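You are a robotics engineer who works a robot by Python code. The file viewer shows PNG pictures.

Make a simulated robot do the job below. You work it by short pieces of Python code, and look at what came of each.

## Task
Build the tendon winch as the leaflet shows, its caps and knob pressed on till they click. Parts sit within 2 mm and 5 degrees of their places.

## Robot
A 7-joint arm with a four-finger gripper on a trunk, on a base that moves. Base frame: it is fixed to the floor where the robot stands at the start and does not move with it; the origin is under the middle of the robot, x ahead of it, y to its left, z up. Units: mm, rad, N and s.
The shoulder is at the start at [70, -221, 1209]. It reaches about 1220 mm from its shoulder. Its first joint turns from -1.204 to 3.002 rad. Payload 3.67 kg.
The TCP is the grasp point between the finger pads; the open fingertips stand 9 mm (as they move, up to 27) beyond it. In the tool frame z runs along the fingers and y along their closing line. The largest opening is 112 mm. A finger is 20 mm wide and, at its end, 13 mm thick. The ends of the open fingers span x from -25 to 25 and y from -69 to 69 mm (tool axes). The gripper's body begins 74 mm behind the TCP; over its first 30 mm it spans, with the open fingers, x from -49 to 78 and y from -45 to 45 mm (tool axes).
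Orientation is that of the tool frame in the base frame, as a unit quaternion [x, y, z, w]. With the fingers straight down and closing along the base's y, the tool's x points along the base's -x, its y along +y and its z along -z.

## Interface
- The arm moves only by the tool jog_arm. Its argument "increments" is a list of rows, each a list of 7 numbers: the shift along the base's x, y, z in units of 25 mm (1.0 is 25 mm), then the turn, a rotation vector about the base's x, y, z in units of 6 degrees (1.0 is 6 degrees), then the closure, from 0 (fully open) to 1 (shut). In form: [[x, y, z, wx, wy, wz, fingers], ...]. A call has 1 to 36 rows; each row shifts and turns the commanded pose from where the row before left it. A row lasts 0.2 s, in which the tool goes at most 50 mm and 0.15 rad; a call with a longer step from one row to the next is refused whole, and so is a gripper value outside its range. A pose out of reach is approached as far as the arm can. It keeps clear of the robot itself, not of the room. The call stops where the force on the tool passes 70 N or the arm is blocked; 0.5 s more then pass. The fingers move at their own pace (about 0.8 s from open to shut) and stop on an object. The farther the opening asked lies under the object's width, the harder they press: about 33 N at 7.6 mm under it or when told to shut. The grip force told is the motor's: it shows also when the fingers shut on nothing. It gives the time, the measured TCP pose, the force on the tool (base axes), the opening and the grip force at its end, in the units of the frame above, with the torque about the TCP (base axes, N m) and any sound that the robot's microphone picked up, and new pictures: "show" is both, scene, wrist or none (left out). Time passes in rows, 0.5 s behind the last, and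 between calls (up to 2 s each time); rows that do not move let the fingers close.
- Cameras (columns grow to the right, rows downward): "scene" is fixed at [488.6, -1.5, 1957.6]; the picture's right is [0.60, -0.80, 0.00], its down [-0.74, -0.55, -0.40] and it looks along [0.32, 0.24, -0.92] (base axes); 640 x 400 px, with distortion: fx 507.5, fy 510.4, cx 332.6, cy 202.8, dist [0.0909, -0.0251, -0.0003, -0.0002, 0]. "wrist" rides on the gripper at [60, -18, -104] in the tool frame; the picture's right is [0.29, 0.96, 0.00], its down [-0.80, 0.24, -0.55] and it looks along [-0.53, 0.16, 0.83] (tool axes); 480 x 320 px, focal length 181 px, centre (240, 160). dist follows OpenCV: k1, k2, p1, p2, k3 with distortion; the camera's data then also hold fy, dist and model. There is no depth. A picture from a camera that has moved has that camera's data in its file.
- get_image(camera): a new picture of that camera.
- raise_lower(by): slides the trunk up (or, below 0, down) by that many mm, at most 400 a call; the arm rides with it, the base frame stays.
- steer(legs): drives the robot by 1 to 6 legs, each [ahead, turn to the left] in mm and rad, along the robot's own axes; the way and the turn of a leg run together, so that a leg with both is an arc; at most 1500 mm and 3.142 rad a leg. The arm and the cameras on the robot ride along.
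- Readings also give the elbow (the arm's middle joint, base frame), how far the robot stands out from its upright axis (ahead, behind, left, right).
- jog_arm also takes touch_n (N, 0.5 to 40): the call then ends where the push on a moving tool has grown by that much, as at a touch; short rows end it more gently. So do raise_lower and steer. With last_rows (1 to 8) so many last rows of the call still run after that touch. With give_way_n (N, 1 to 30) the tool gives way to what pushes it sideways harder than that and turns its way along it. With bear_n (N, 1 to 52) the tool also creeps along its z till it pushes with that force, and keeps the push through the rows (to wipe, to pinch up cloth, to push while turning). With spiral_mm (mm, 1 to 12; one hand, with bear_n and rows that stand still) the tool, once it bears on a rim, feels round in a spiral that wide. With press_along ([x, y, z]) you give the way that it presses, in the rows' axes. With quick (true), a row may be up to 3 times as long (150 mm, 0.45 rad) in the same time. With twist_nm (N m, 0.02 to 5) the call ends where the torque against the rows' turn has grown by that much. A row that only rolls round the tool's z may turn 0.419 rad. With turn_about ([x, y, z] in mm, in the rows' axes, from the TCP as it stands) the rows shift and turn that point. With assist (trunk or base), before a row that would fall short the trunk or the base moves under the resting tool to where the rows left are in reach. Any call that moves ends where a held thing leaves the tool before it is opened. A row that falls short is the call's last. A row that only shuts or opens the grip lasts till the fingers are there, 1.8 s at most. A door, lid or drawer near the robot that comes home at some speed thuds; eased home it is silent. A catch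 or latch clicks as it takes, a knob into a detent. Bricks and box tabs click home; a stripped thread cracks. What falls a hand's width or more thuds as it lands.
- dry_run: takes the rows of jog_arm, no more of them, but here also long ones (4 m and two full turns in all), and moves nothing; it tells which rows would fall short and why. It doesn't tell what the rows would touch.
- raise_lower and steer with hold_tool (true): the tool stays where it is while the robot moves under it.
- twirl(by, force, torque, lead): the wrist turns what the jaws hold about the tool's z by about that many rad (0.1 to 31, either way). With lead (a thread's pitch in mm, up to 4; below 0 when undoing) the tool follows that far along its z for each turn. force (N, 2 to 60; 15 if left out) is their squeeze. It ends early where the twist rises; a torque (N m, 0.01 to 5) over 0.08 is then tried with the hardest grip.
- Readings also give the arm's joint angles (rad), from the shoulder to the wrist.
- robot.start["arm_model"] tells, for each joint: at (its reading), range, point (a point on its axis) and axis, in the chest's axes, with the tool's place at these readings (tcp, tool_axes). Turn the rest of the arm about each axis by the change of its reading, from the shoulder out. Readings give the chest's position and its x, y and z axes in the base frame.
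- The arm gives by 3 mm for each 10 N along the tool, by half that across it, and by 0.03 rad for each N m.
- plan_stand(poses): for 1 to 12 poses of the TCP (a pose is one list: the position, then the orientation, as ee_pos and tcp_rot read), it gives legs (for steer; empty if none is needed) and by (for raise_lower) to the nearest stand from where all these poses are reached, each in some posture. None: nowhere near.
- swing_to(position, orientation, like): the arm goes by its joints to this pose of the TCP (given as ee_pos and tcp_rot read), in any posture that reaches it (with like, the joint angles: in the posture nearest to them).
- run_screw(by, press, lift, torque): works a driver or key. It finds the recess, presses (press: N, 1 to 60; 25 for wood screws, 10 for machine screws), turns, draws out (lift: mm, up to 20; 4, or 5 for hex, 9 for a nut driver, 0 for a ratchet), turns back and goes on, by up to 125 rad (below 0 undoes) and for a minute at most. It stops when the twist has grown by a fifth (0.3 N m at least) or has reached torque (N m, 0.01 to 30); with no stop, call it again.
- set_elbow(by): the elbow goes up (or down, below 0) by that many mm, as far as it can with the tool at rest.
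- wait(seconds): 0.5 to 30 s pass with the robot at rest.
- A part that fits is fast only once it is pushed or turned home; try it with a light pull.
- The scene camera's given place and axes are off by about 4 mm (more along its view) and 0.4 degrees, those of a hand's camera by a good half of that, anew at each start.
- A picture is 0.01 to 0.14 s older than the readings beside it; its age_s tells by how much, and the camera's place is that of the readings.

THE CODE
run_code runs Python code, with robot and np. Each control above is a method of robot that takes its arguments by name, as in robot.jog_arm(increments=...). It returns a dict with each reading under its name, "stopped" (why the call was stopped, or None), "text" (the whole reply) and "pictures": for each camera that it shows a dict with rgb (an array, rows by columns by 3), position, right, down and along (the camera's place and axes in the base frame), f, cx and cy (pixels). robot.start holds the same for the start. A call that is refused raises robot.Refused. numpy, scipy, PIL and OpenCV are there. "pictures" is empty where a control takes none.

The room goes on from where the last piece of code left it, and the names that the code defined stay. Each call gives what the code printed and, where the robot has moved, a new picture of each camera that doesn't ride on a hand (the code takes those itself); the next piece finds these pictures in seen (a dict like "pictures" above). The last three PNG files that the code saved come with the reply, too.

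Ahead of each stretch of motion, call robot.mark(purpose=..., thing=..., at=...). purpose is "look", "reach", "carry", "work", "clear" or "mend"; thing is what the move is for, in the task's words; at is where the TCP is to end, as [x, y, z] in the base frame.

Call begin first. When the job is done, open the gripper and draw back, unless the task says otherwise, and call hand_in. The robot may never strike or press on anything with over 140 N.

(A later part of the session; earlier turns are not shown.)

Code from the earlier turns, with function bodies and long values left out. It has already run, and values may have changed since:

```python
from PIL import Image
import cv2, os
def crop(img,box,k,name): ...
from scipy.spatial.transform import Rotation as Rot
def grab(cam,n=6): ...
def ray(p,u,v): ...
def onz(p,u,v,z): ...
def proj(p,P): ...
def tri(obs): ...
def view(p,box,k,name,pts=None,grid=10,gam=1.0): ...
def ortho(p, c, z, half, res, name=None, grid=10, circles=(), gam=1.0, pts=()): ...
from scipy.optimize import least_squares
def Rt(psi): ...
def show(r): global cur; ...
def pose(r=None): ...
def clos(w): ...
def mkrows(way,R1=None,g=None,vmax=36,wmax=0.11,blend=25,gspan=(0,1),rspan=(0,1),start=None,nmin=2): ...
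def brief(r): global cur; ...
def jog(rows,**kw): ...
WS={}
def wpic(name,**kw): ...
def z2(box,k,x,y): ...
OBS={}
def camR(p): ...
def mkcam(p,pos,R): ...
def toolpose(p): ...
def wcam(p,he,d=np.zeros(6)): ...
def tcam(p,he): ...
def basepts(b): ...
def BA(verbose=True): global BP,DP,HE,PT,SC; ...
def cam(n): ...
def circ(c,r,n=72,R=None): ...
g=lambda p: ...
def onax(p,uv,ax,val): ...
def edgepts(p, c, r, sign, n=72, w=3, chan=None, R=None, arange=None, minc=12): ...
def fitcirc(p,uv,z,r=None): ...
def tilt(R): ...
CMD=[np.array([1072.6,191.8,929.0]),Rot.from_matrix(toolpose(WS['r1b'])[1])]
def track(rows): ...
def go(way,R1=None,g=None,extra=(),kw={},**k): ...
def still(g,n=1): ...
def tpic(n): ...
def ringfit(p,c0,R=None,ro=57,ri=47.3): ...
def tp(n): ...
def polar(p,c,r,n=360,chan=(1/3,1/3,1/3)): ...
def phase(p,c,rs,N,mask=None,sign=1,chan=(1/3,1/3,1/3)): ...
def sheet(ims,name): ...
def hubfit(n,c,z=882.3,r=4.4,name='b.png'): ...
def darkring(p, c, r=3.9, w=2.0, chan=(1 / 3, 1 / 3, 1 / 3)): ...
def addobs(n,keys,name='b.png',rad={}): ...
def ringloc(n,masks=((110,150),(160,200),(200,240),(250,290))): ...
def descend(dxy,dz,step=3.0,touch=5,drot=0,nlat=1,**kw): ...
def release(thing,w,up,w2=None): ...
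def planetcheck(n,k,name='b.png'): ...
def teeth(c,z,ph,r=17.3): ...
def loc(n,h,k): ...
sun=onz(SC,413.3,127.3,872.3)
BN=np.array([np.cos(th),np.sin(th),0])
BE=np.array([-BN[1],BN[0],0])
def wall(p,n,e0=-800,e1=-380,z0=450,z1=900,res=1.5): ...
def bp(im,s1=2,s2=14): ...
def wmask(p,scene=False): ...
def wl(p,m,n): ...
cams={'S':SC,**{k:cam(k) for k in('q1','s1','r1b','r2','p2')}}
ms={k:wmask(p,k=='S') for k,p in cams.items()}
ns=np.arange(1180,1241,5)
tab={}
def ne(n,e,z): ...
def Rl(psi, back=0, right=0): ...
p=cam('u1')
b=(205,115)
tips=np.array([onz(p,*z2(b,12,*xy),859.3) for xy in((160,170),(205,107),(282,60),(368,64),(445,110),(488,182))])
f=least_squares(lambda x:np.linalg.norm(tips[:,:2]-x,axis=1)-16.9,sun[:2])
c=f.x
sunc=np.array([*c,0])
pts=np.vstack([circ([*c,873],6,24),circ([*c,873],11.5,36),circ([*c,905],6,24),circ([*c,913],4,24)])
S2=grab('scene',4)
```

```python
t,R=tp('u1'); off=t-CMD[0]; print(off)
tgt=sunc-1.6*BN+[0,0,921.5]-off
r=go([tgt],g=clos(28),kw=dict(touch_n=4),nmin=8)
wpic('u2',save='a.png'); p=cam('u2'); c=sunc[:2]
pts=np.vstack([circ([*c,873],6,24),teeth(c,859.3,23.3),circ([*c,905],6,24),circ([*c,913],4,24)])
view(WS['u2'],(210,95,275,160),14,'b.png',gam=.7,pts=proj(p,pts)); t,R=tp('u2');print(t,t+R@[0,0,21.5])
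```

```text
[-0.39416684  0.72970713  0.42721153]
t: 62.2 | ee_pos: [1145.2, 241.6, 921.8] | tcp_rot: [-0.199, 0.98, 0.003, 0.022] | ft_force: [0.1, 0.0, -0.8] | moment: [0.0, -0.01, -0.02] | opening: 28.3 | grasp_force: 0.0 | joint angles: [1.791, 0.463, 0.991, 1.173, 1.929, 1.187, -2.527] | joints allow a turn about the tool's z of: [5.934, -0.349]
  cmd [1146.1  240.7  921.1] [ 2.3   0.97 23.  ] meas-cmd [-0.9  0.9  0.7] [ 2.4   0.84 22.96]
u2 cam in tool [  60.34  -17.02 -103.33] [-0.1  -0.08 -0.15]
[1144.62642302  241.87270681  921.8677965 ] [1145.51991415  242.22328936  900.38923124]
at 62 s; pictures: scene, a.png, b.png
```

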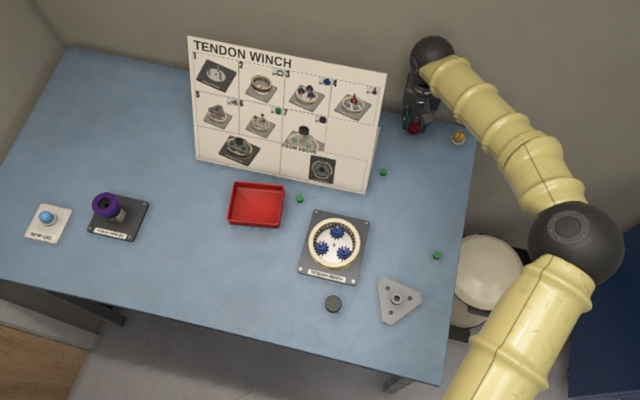

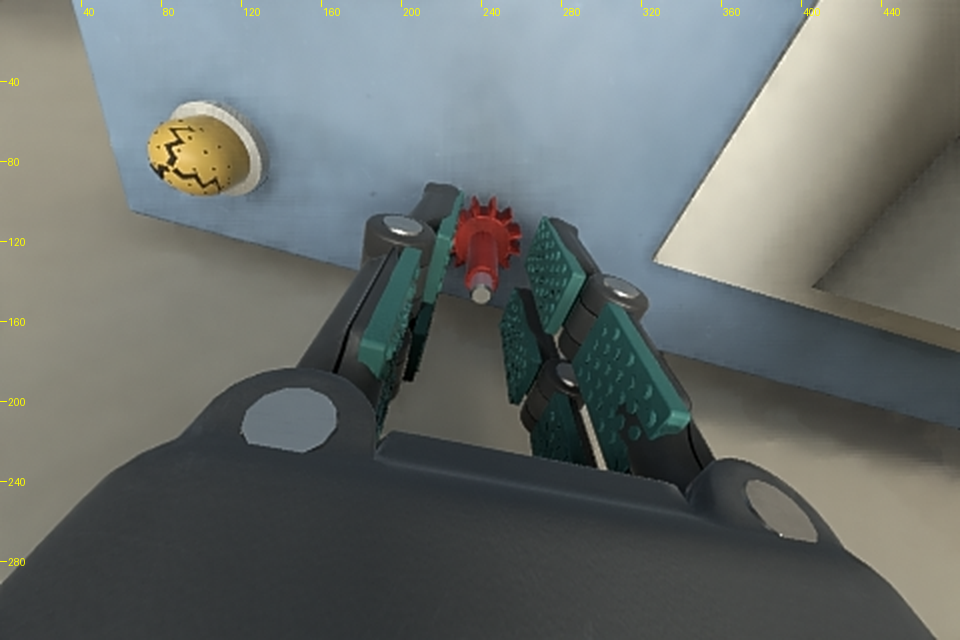

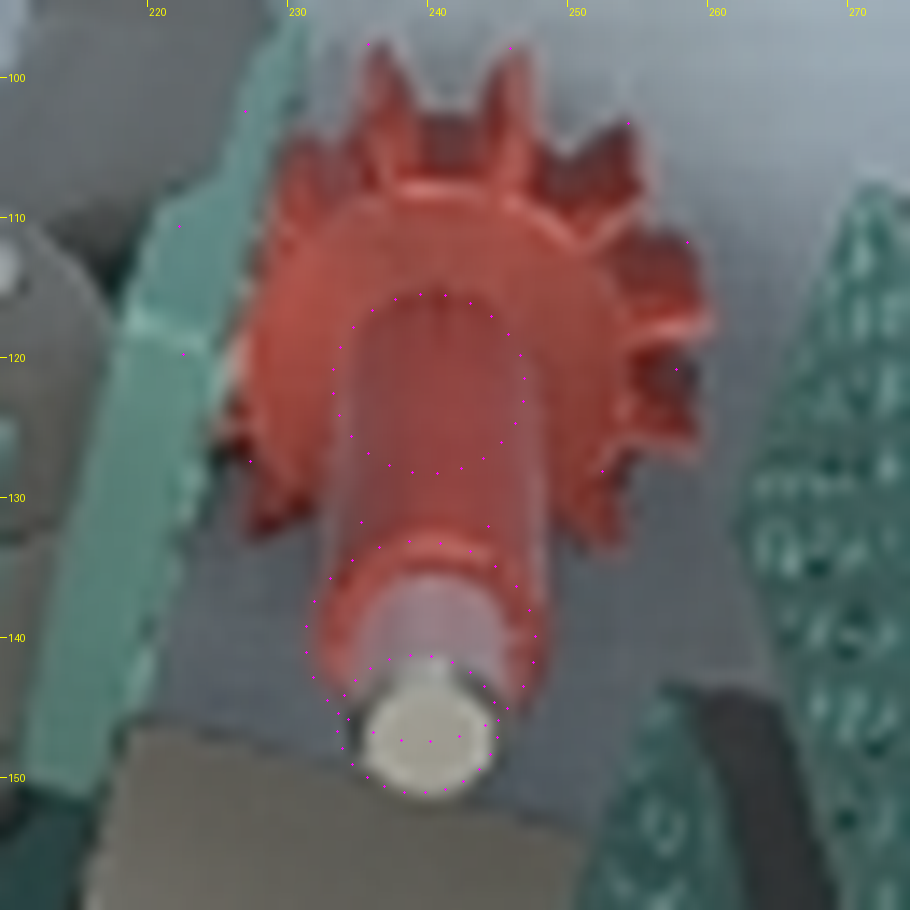

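```python
jog(still(clos(16),1)+still(1.0,3))
wpic('u3',save='a.png')
def sunpts(dz=0,ph=0,dx=0,dy=0):
    c=[dx,dy]; return np.vstack([circ([*c,48.8+dz],6,24),circ([*c,48.8+dz],11.5,36),teeth(c,62.5+dz,ph,17),circ([*c,16.8+dz],6,24),circ([*c,8.3+dz],3.2,16)])
view(WS['u3'],(215,90,275,160),14,'b.png',gam=.7,pts=proj(tpic('u3'),sunpts(0,-0.3)))
```

```text
t: 63.6 | ee_pos: [1145.6, 241.5, 920.6] | tcp_rot: [-0.199, 0.98, 0.004, 0.022] | ft_force: [0.0, 0.5, -0.3] | mean force: [0.07, 0.12, 0.11] | moment: [0.03, 0.03, -0.05] | opening: 5.5 | grasp_force: 31.5 | joint angles: [1.791, 0.464, 0.991, 1.175, 1.929, 1.187, -2.529] | joints allow a turn about the tool's z of: [5.934, -0.349]
u3 cam in tool [  61.11  -18.44 -103.12] [-0.11  0.02 -0.05]
at 64 s; pictures: scene, a.png, b.png
```

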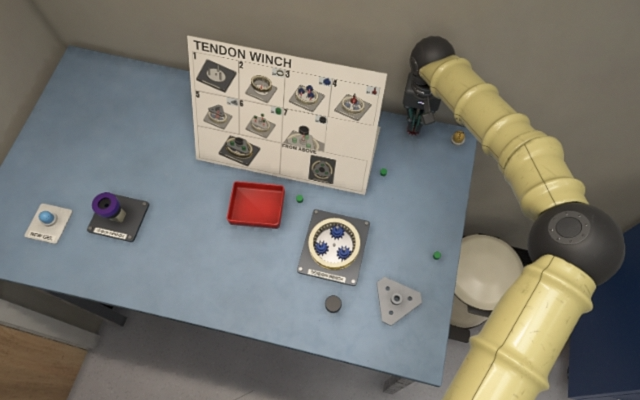

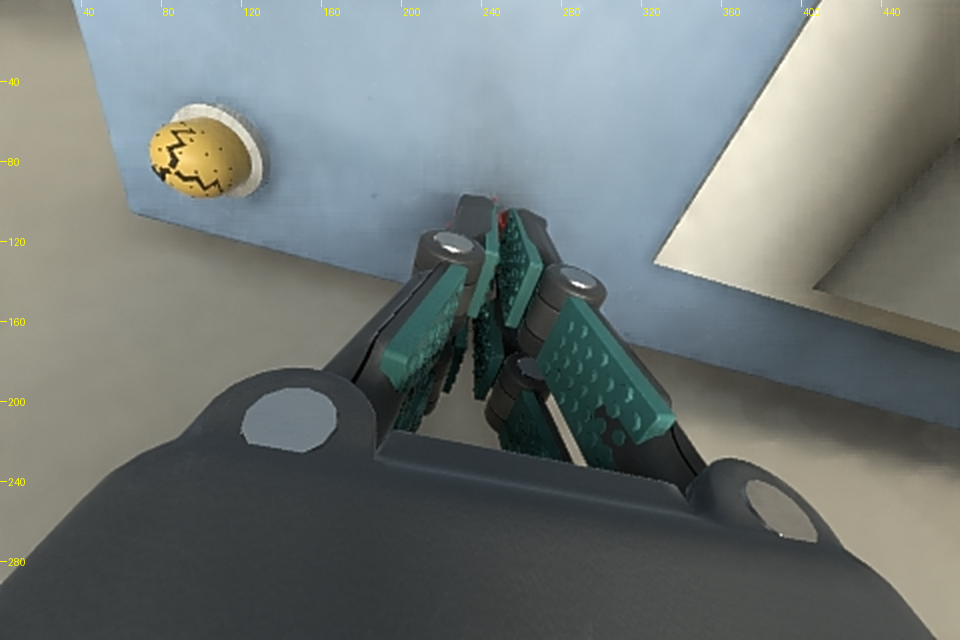

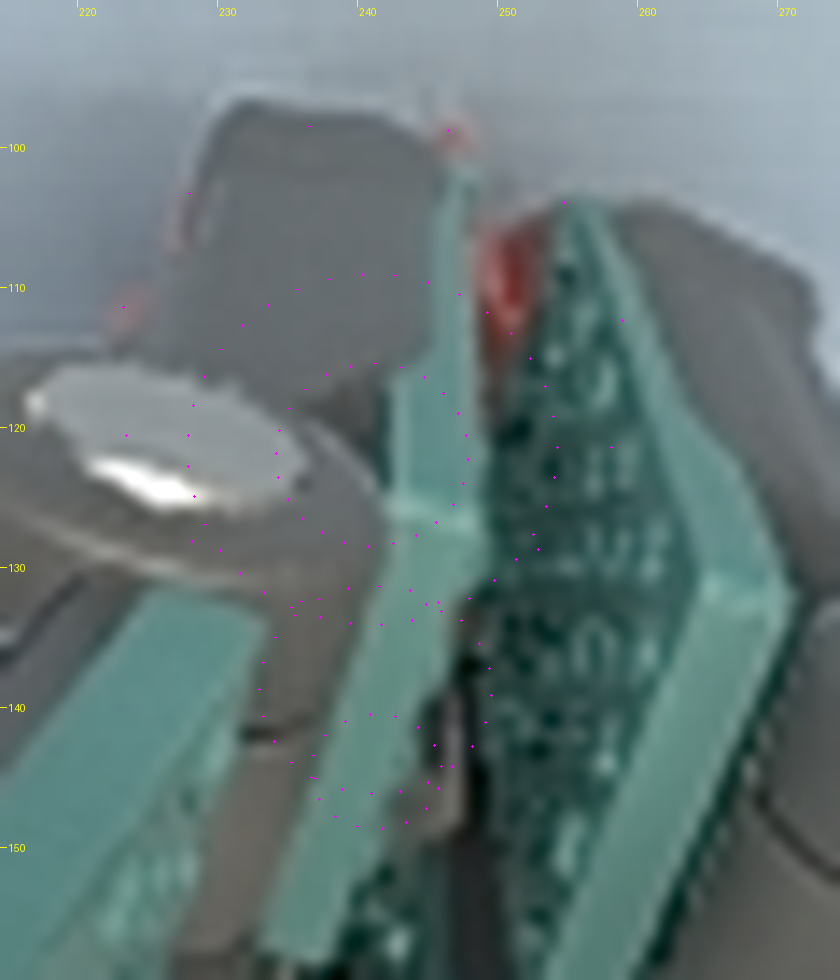

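```python
robot.mark(purpose='carry',thing='red sun gear between the planets',at=[782.2,219.5,936])
go([ne(1135,-224.5,965),ne(890,-215,984),(782.3,219.6,984),(782.3,219.6,960)],Rt(12.3),blend=50,rspan=(.2,.85))
wpic('u4',save='a.png')
view(WS['u4'],(170,10,330,150),7,'b.png',gam=.8,pts=np.r_[proj(tpic('u4'),teeth([0,0],62.5,-.3,17)),proj(cam('u4'),list(PT.values()))])
```

```text
t: 68.0 | ee_pos: [780.4, 219.2, 959.9] | tcp_rot: [-0.108, 0.994, -0.002, 0.0] | ft_force: [1.1, -0.3, -0.8] | moment: [-0.01, 0.0, 0.03] | opening: 5.0 | grasp_force: 31.6 | joint angles: [2.072, 0.574, 0.92, 2.105, 1.782, 1.068, -1.6] | joints allow a turn about the tool's z of: [5.411, -1.396]
  cmd [782.3 219.6 960. ] [ 0.   0.  12.3] meas-cmd [-1.9 -0.4 -0.1] [ 0.02 -0.23 12.4 ]
u4 cam in tool [  59.25  -17.29 -102.41] [-0.14 -0.12 -0.07]
at 68 s; pictures: scene, a.png, b.png
```

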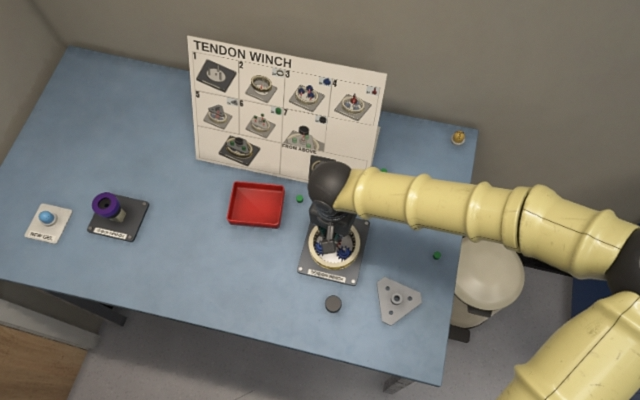

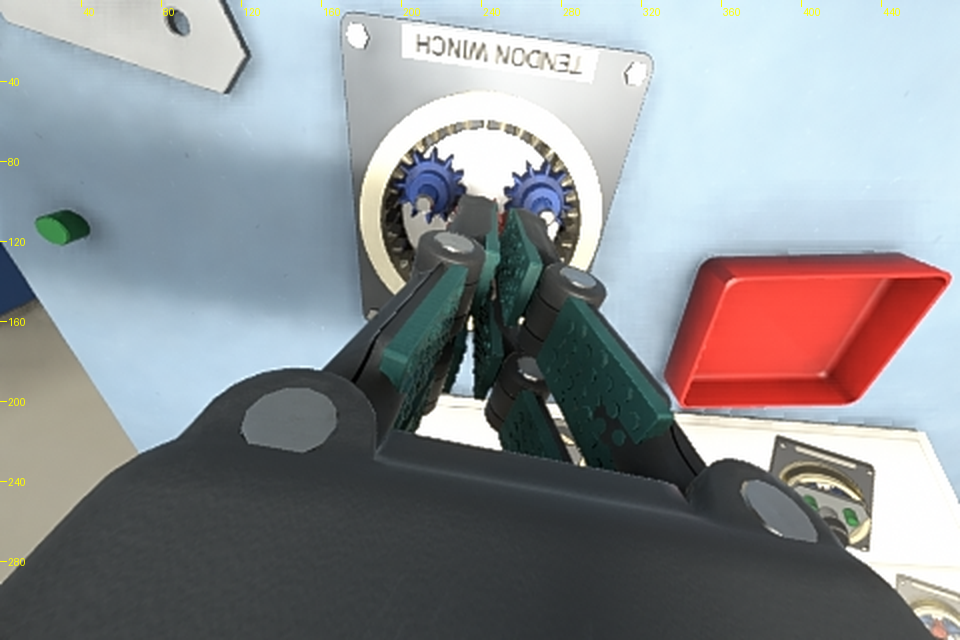

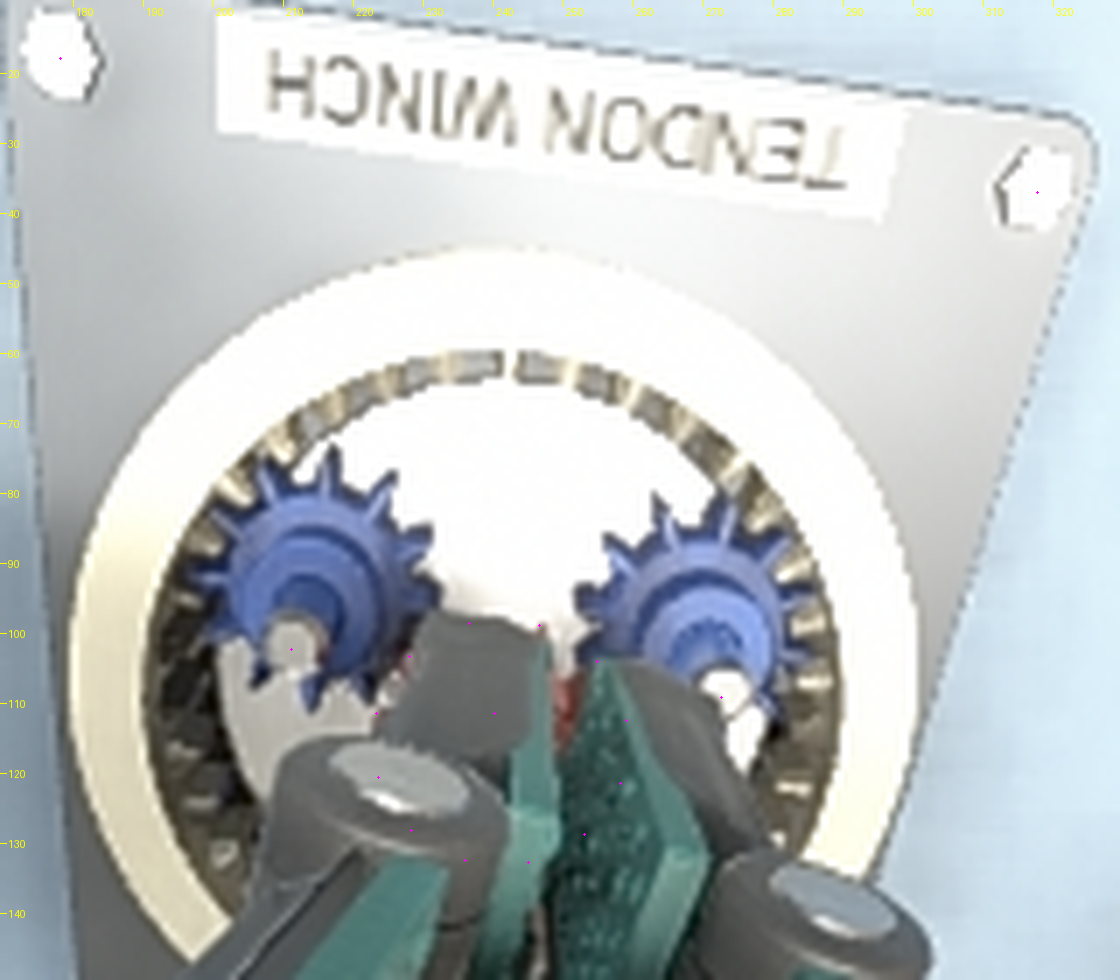

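```python
addobs('u4',['bNR','bNL','pinR','pinL'],name='a.png'); d=loc('u4',62,'stub')
view(WS['u4'],(215,90,275,160),14,'b.png',gam=.7,pts=proj(tpic('u3'),sunpts(0,-0.3)))
```

```text
bNR [177.92, 17.47] [-0.2, -0.2, 9.2]
bNL [317.93, 36.49] [-0.4, -0.1, 7.1]
pinR [211.39, 102.7] [0.2, 0.3, 8.3]
pinL [272.56, 108.45] [-0.5, -0.4, 6.9]
tool [780.68 219.58 959.51] [ 0.08 -0.05 12.37] tool-cmd [-1.62 -0.02 -0.49] bottom [780.77 219.52 897.51] to target [  1.28  -0.06 -18.78] dp [ 0.18  0.01 -0.04  0.03 -0.03 -0.05] he [-2.23 -0.65  2.74  0.02 -0.1  -0.02]
resid [[0.0, 0.1], [-0.1, 0.1], [-0.1, -0.6], [0.2, 0.5]]
at 68 s; pictures: a.png, b.png
```

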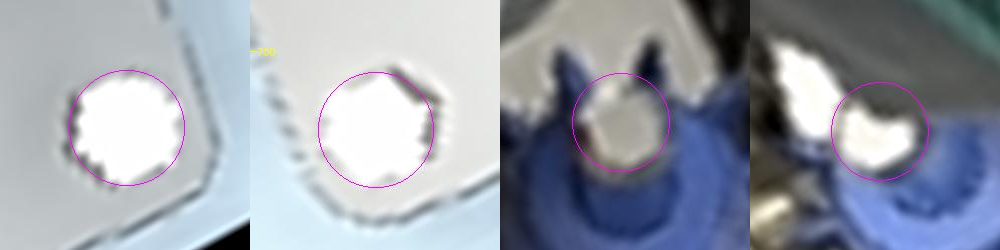

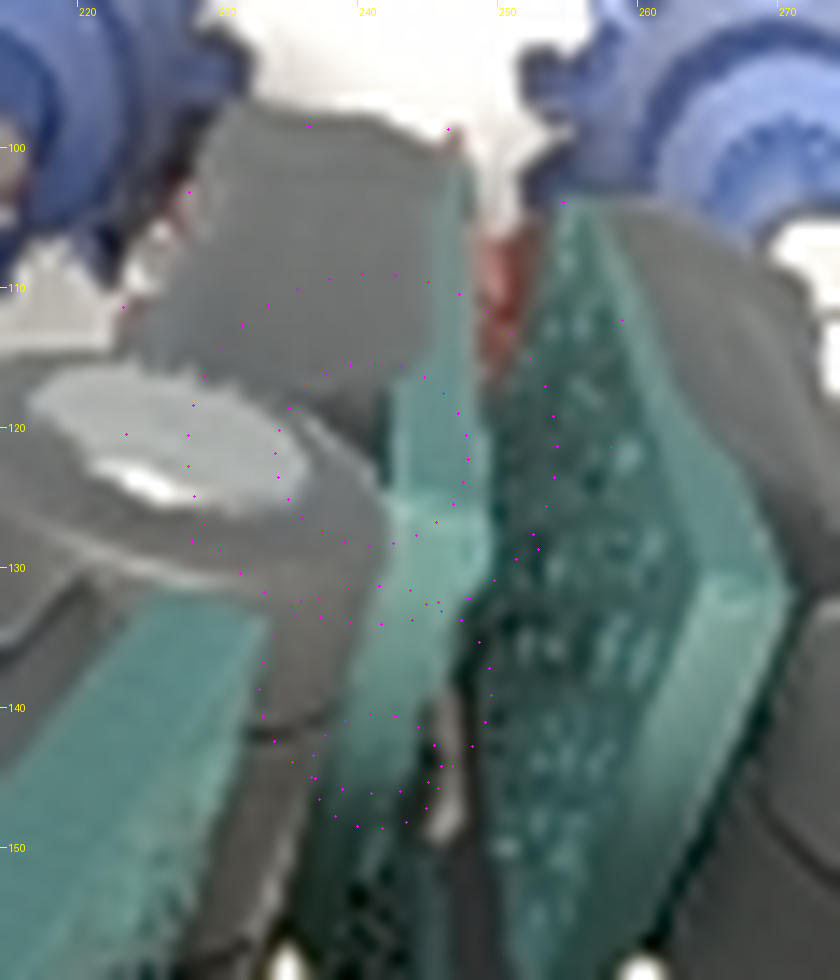

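```python
del OBS['u4']['pinL']
r=descend((1.35,-0.05),-24,step=2.4,touch=4)
wpic('u5',save='a.png');
view(WS['u5'],(195,70,295,160),10,'b.png',gam=.7,pts=proj(tpic('u3'),teeth([0,0],62.5,-.3,17)))
```

```text
t: 70.7 | ee_pos: [783.8, 220.1, 939.4] | tcp_rot: [-0.108, 0.994, -0.002, 0.0] | ft_force: [-1.9, 0.6, 0.4] | moment: [0.04, 0.06, 0.0] | opening: 5.0 | grasp_force: 31.0 | joint angles: [2.047, 0.565, 0.904, 2.098, 1.752, 1.045, -1.592] | joints allow a turn about the tool's z of: [5.411, -1.396] | stopped in row 10: the force on the tool changed by as much as was asked; the commanded pose now lies on the row's line, as far along as the tool got
  cmd [783.6 219.6 939.4] [ 0.   0.  12.3]
u5 cam in tool [  60.28  -17.77 -102.  ] [-0.29 -0.08 -0.14]
at 71 s; pictures: scene, a.png, b.png
```

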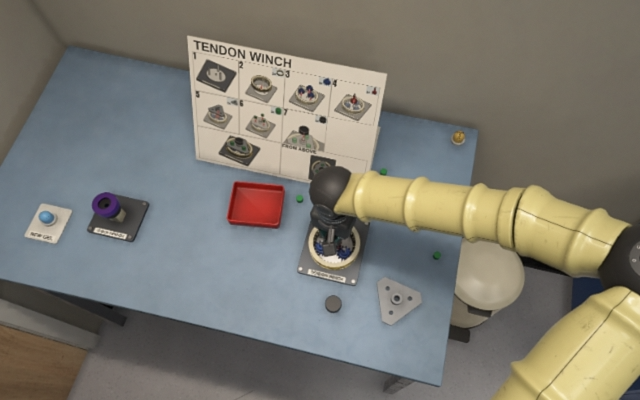

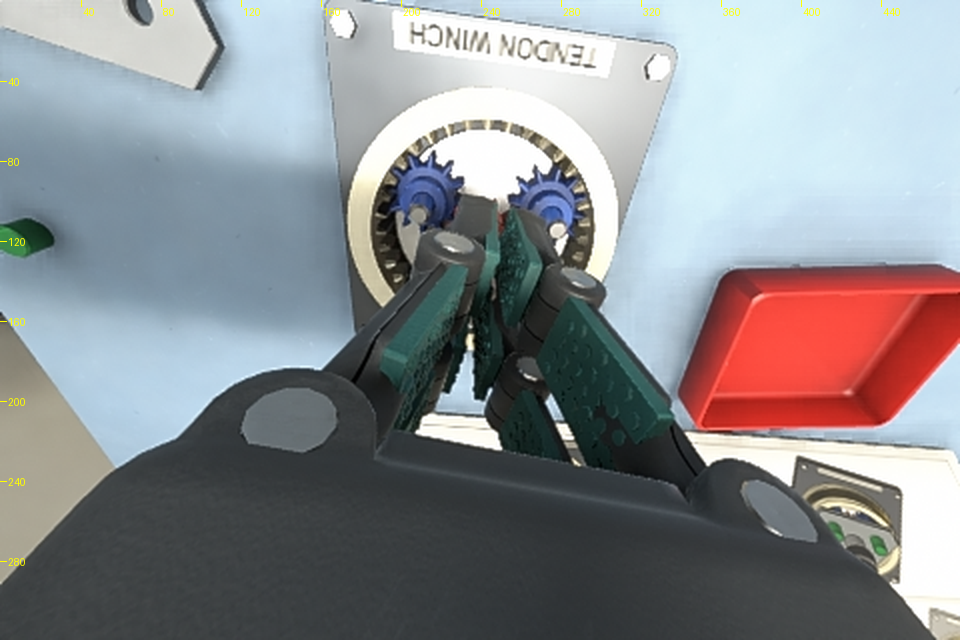

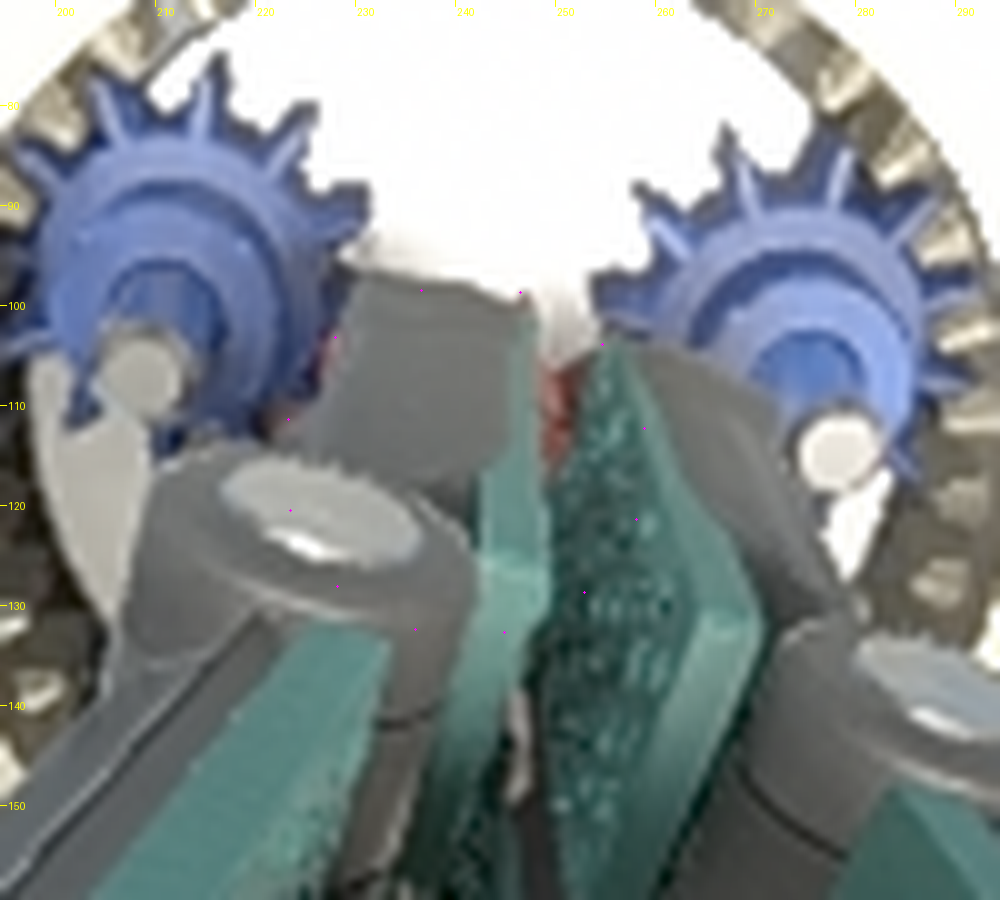

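```python
addobs('u5',['bNR','bNL','pinR','pinL'],name='a.png'); OBS['u5']['pinR']=z2((195,70),10,141,381); OBS['u5']['pinL']=z2((195,70),10,838,452); d=loc('u5',62,'stub')
```

```text
bNR [170.69, 11.49] [0.6, 0.7, 9.6]
bNL [328.89, 33.52] [0.6, 0.5, 8.4]
pinR [208.4, 108.17] [0.9, 0.7, 6.8]
pinL [278.46, 114.9] [0.2, 0.5, 9.0]
tool [783.01 219.79 939.09] [-0.07  0.02 12.46] tool-cmd [-0.64  0.24 -0.31] bottom [782.93 219.82 877.09] to target [-0.86 -0.3   1.71] dp [-0.36 -0.48  0.24 -0.03  0.06 -0.03] he [-2.21 -0.68  2.71  0.01 -0.1  -0.01]
resid [[-0.0, -0.2], [-0.0, -0.1], [-0.1, -0.2], [-0.0, 0.4]]
at 71 s; pictures: a.png
```

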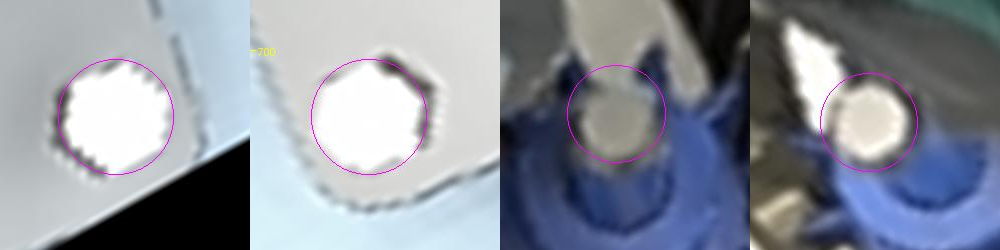

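```python
CMD[0]=np.array([783.0,219.8,939.1])
rows=[[-0.9/25,-0.3/25,0,0,0,0,1.0]]+[[0,0,-1.2/25,0,0,0,1.0]]*3
r=jog(rows,touch_n=6);track(rows)
wpic('u6',save=None); addobs('u6',['bNR','bNL','pinL'],name='a.png'); d=loc('u6',62,'stub')
view(WS['u6'],(195,70,295,160),10,'b.png',gam=.7,pts=proj(tpic('u3'),teeth([0,0],62.5,-.3,17)))
```

```text
t: 71.7 | ee_pos: [782.9, 219.4, 935.4] | tcp_rot: [-0.109, 0.994, 0.001, 0.001] | ft_force: [0.0, 3.2, 0.6] | moment: [0.17, -0.09, -0.01] | opening: 5.0 | grasp_force: 31.2 | joint angles: [2.044, 0.565, 0.899, 2.103, 1.74, 1.037, -1.583] | joints allow a turn about the tool's z of: [5.411, -1.396]
u6 cam in tool [  61.24  -18.33 -104.57] [-0.06 -0.16  0.1 ]
bNR [169.02, 11.92] [0.1, -0.5, 10.1]
bNL [330.55, 34.33] [0.1, -0.1, 8.8]
pinL [279.2, 117.9] [0.2, 0.0, 8.5]
tool [782.13 219.1  935.87] [ 0.18  0.25 12.37] tool-cmd [ 0.03 -0.4   0.37] bottom [782.33 219.37 873.87] to target [-0.26  0.14  4.99] dp [-0.1   0.2  -0.27  0.04 -0.    0.02] he [-2.22 -0.71  2.75 -0.   -0.1  -0.02]
resid [[0.2, 0.1], [0.0, -0.1], [-0.1, -0.1]]
at 72 s; pictures: scene, a.png, b.png
```

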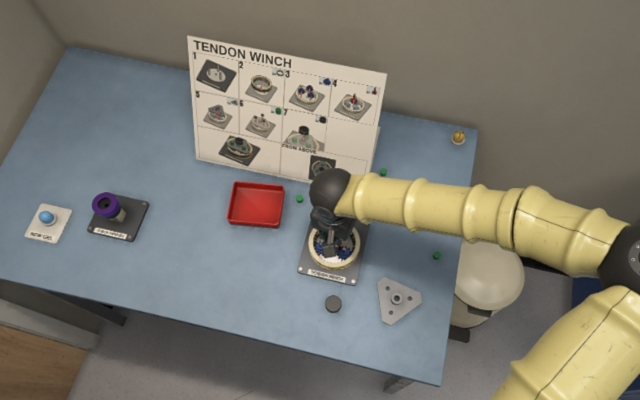

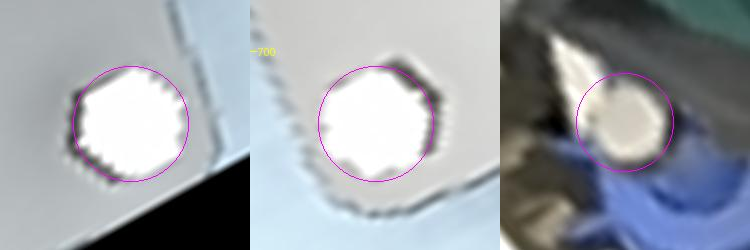

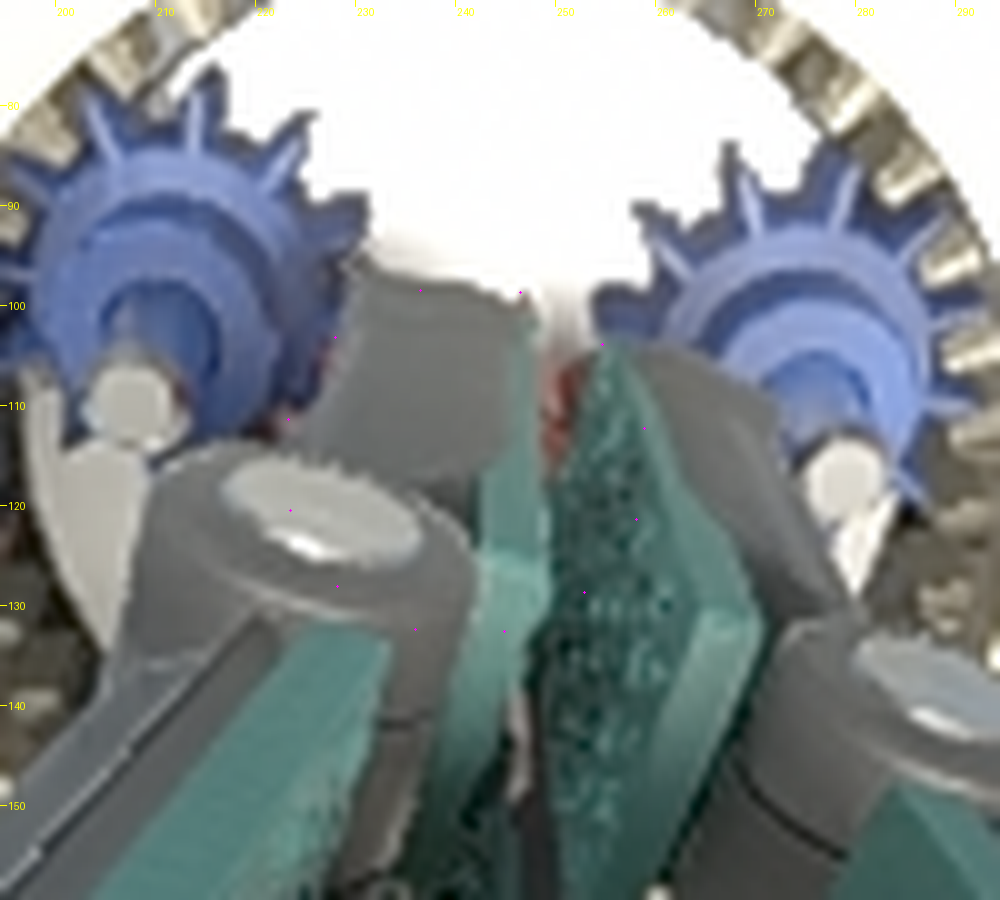

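```python
release('red sun gear',22,25,56)
wpic('u7',save='a.png'); addobs('u7',['bNR','bNL'],name='/tmp/v/x.jpg'); d=loc('u7',62,'stub')
c=PT['stub'][:2]
pts=[circ([*c,884],6,24),teeth(c,870,12.5,17),circ([*c,916],6,24),circ([*c,924.3],3.2,16)]
for k in('pinF','pinL','pinR'): pts.append(circ([*PT[k][:2],893.3],9,24))
view(WS['u7'],(195,70,290,160),11,'b.png',gam=.7,pts=proj(cam('u7'),np.vstack(pts)))
pc=onz(SC,396,298.5,864)
ortho(SC,pc,864,70,.15,'c.png')
```

```text
t: 73.2 | ee_pos: [781.2, 219.2, 959.0] | tcp_rot: [-0.109, 0.994, 0.0, -0.003] | ft_force: [-0.4, 0.3, 0.6] | moment: [-0.02, 0.0, -0.03] | opening: 56.1 | grasp_force: 0.1 | joint angles: [2.073, 0.576, 0.92, 2.105, 1.787, 1.068, -1.606] | joints allow a turn about the tool's z of: [5.411, -1.396]
u7 cam in tool [  59.89  -18.22 -103.96] [-0.07 -0.28  0.11]
bNR [179.49, 18.13] [-0.1, 0.8, 9.4]
bNL [318.11, 37.62] [0.6, 0.4, 7.8]
tool [781.1  218.6  959.79] [-0.18  0.04 12.43] tool-cmd [-1.   -0.9  -0.71] bottom [780.91 218.64 897.79] to target [  1.16   0.89 -18.96] dp [-0.19 -0.34  0.29 -0.04  0.04  0.08] he [-2.23 -0.71  2.72 -0.   -0.09 -0.02]
resid [[-0.3, 0.1], [0.2, -0.2]]
at 73 s; pictures: scene, a.png, b.png, c.png
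```

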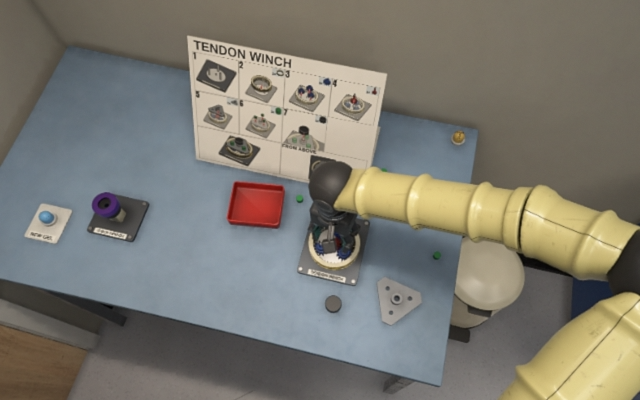

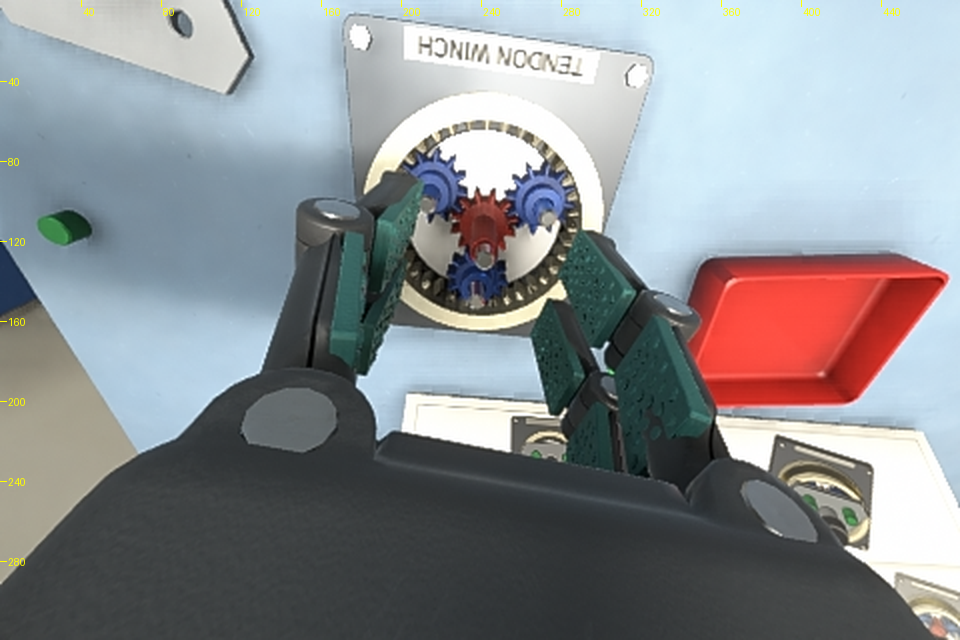

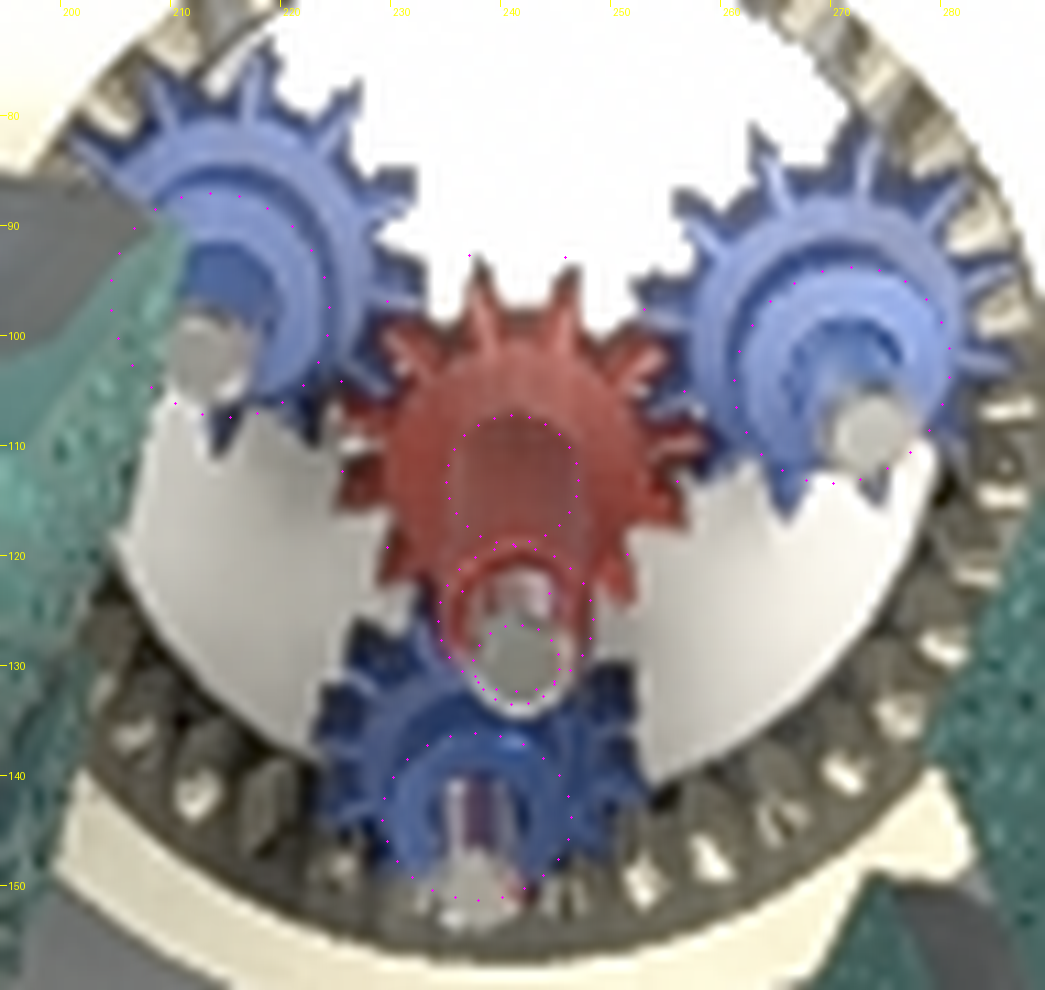

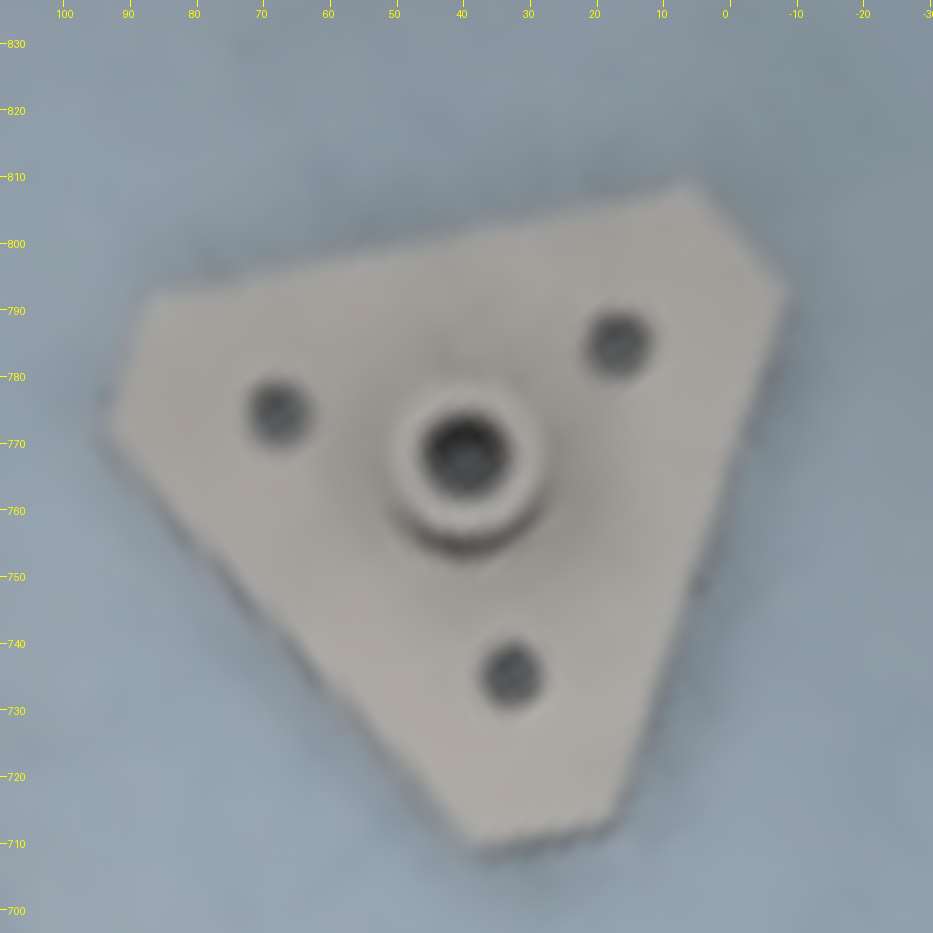

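```python
way=[(767,60,958),(765.3,39.4,918)]
dr=robot.dry_run(increments=mkrows(way+[(765.3,39.4,895)],Rt(55),start=tuple(CMD)))['text'];print(dr)
assert 'every row' in dr
robot.mark(purpose='reach',thing='cover plate',at=[765,39,897])
go(way,Rt(55),blend=60,rspan=(0,.9))
wpic('v1',save='a.png')
ortho(cam('v1'),(765,39.2),864,65,.13,'b.png',circles=[(765,39.2,12)])
```

```text
every row is in reach
t: 76.1 | ee_pos: [766.1, 39.7, 918.5] | tcp_rot: [-0.461, 0.887, -0.002, 0.002] | ft_force: [-0.4, -0.4, -0.4] | moment: [0.0, 0.02, -0.04] | opening: 56.1 | grasp_force: 0.0 | joint angles: [2.133, 0.949, 0.745, 2.346, 1.555, 1.105, -2.412] | joints allow a turn about the tool's z of: [5.411, -0.524]
  cmd [765.3  39.4 918. ] [-0. -0. 55.] meas-cmd [0.8 0.3 0.5] [ 0.31 -0.1  54.92]
v1 cam in tool [  61.32  -18.09 -104.31] [-0.15 -0.18 -0.05]
at 76 s; pictures: scene, a.png, b.png
```

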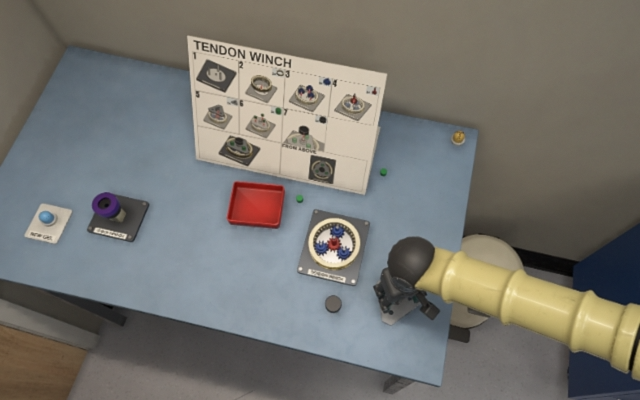

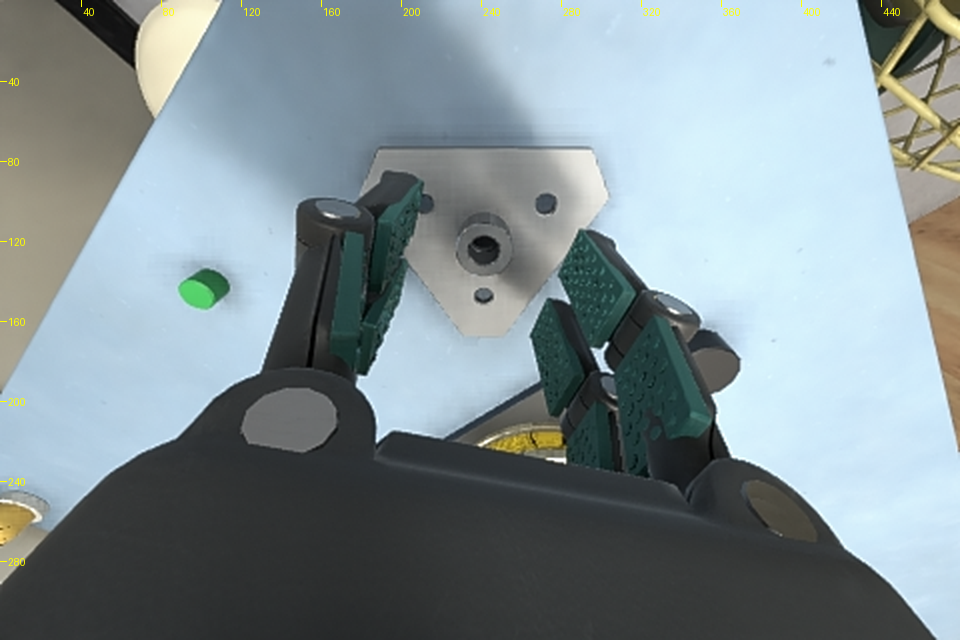

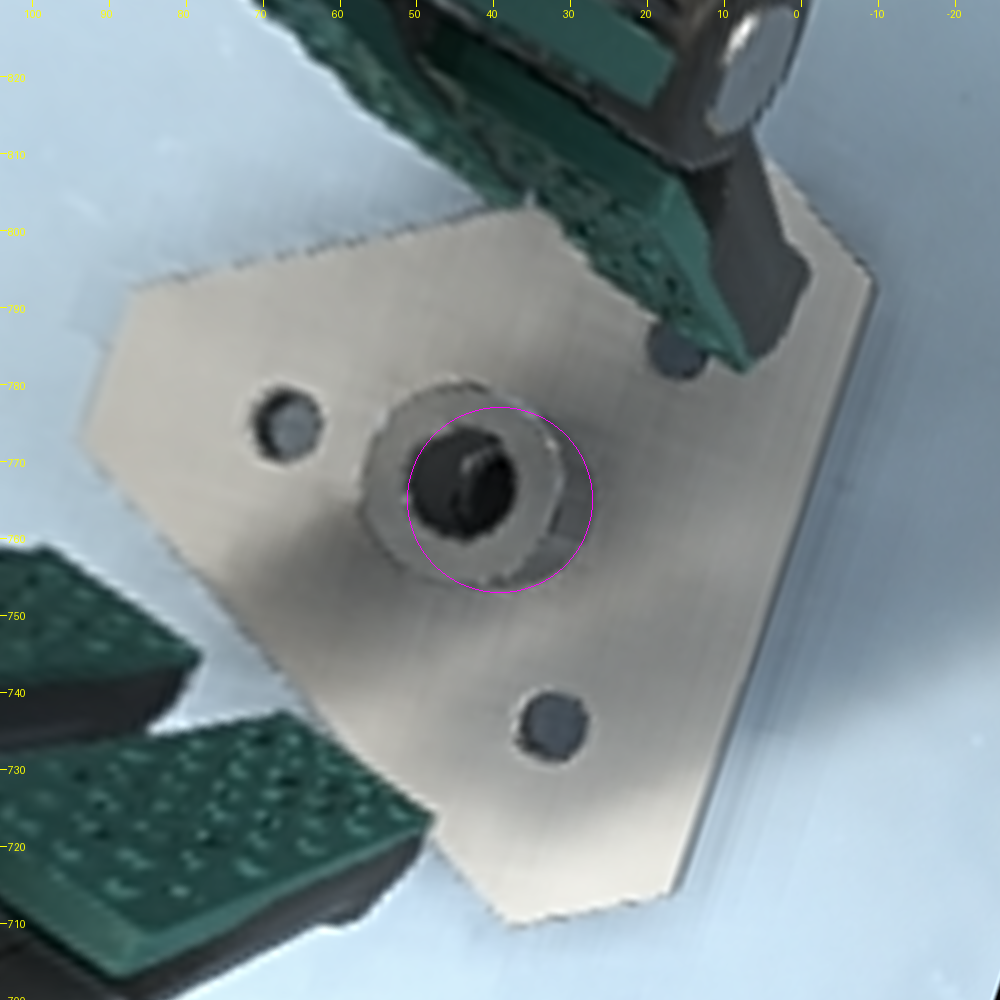

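```python
p=cam('v1'); H=[]
for c0,ar in(((774.5,66.8),None),((735.5,32.3),None),((784.8,15.7),[(70,220)])):
    uv=edgepts(p,[*c0,864],4.7,1,w=1.5,n=48,arange=ar,minc=6); f=fitcirc(p,uv,864,r=None if ar is None else 4.7); print(f); H.append(f[0][:2])
H=np.array(H); pc=H.mean(0); print(pc,np.linalg.norm(H-pc,axis=1),np.degrees(np.arctan2(*(H-pc).T[::-1]))%120)
uv=edgepts(p,[*pc,877],6.6,1,w=2,n=48)
for z in(875,876,877,878,879): print(z,fitcirc(p,uv,z))
print(tp('v1')[0],tilt(tp('v1')[1]))
# plate thickness from the side view
q=cam('r3'); b=(20,10)
top=onz(q,*z2(b,5,236,345),864); print(top,[ (z,onz(q,*z2(b,5,254,345),z).round(1)) for z in(858,859,860)])
print(tri([(q,*z2(b,5,236,345)),(p,*proj(p,[792,86.5,864])[0])]))
print('knob',tri([(SC,333,303),(p,355,184)]), 'g3',tri([(p,98.7,147),(cam('q1'),230,15.5),(cam('a3'),*OBS['a3']['g3']),(cam('r3'),*OBS['r3']['g3'])]))
view(WS['v1'],(330,155,380,205),12,'a.png',gam=.7)
```

```text
(array([774.64,  66.69,   4.6 ]), 48, 0.15)
(array([735.47,  32.24,   4.56]), 48, 0.12)
(array([785.25,  15.59,   4.51]), 20, 0.05)
[765.12        38.17333333] [30.06377684 30.23783961 30.25266673] [71.53893551 71.31612594 71.7127039 ]
875 (array([765.66,  39.74,   6.65]), 48, 0.1)
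876 (array([765.54,  39.33,   6.6 ]), 48, 0.1)
877 (array([765.41,  38.93,   6.56]), 48, 0.1)
878 (array([765.28,  38.52,   6.51]), 48, 0.1)
879 (array([765.16,  38.12,   6.46]), 48, 0.1)
[765.68395384  39.00865575 919.13788385] [ 0.26  0.08 54.92]
[791.67903042  88.45500669 864.        ] [(858, array([792.9,  87.1, 858. ])), (859, array([792.6,  88. , 859. ])), (860, array([792.3,  88.8, 860. ]))]
(array([792.23023906,  87.34248473, 862.71107475]), [0.13, 0.13])
knob (array([673.89497533, 141.2535675 , 875.20524856]), [1.61, 1.61]) g3 (array([901.13201387,  20.58124025, 871.92144511]), [0.45, 0.4, 0.13, 0.24])
at 76 s; pictures: a.png
```

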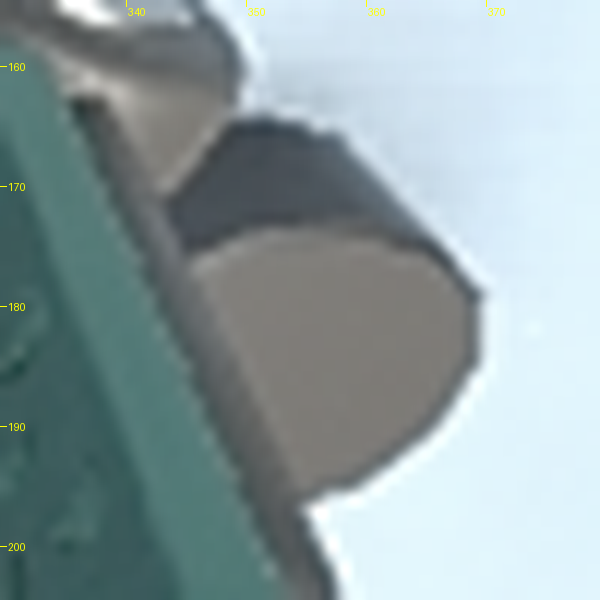

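```python
go([CMD[0]+[-0.6,-0.8,-21.3]],g=clos(33),extra=still(1.0,2))
assert 20<cur['opening']<23.5
wpic('v2',save='c.png')
robot.mark(purpose='carry',thing='cover plate onto the pins',at=[782.1,219.5,936])
go([(766,42,945),(775,120,976),(782.3,219.7,972)],Rt(6.3),blend=50,rspan=(.12,.9))
wpic('v3',save='a.png')
def tortho(n,z,half,res,name,circles=(),gam=1.0):
    # view in a tool-aligned frame: X=-tool x, Y=tool y, Z=-tool z
    c=tpic(n); M=np.diag([-1,1,-1.]); q=mkcam(c,M@c['position'],M@camR(c)); ortho(q,(0,0),-z,half,res,name,circles=circles,gam=gam); return q
a=np.radians(16.6+120*np.arange(3))
q=tortho('v3',33.5,65,.13,'b.png',circles=[(30*np.cos(x),30*np.sin(x),4.6) for x in a])
```

```text
t: 77.8 | ee_pos: [766.0, 37.9, 896.4] | tcp_rot: [-0.461, 0.888, 0.0, 0.001] | ft_force: [0.2, -0.3, 1.4] | mean force: [0.07, 0.38, 0.58] | moment: [0.03, 0.03, 0.04] | opening: 22.1 | grasp_force: 32.8 | joint angles: [2.086, 0.949, 0.74, 2.339, 1.508, 1.086, -2.398] | joints allow a turn about the tool's z of: [5.411, -0.524]
  cmd [764.7  38.6 896.7] [-0. -0. 55.] meas-cmd [ 1.3 -0.7 -0.3] [ 0.1   0.05 54.87]
v2 cam in tool [  59.96  -16.97 -102.99] [-0.04 -0.2  -0.1 ]
t: 81.7 | ee_pos: [783.3, 221.0, 971.5] | tcp_rot: [-0.058, 0.998, -0.003, 0.0] | ft_force: [-0.2, 0.2, -0.8] | moment: [0.0, 0.02, -0.02] | opening: 22.1 | grasp_force: 33.2 | joint angles: [2.091, 0.574, 0.923, 2.103, 1.803, 1.079, -1.511] | joints allow a turn about the tool's z of: [5.236, -1.396]
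  cmd [782.3 219.7 972. ] [-0.   0.   6.3] meas-cmd [ 1.   1.3 -0.5] [ 0.02 -0.34  6.65]
v3 cam in tool [  62.23  -19.43 -101.56] [-0.12 -0.11 -0.06]
at 82 s; pictures: scene, c.png, a.png, b.png
```

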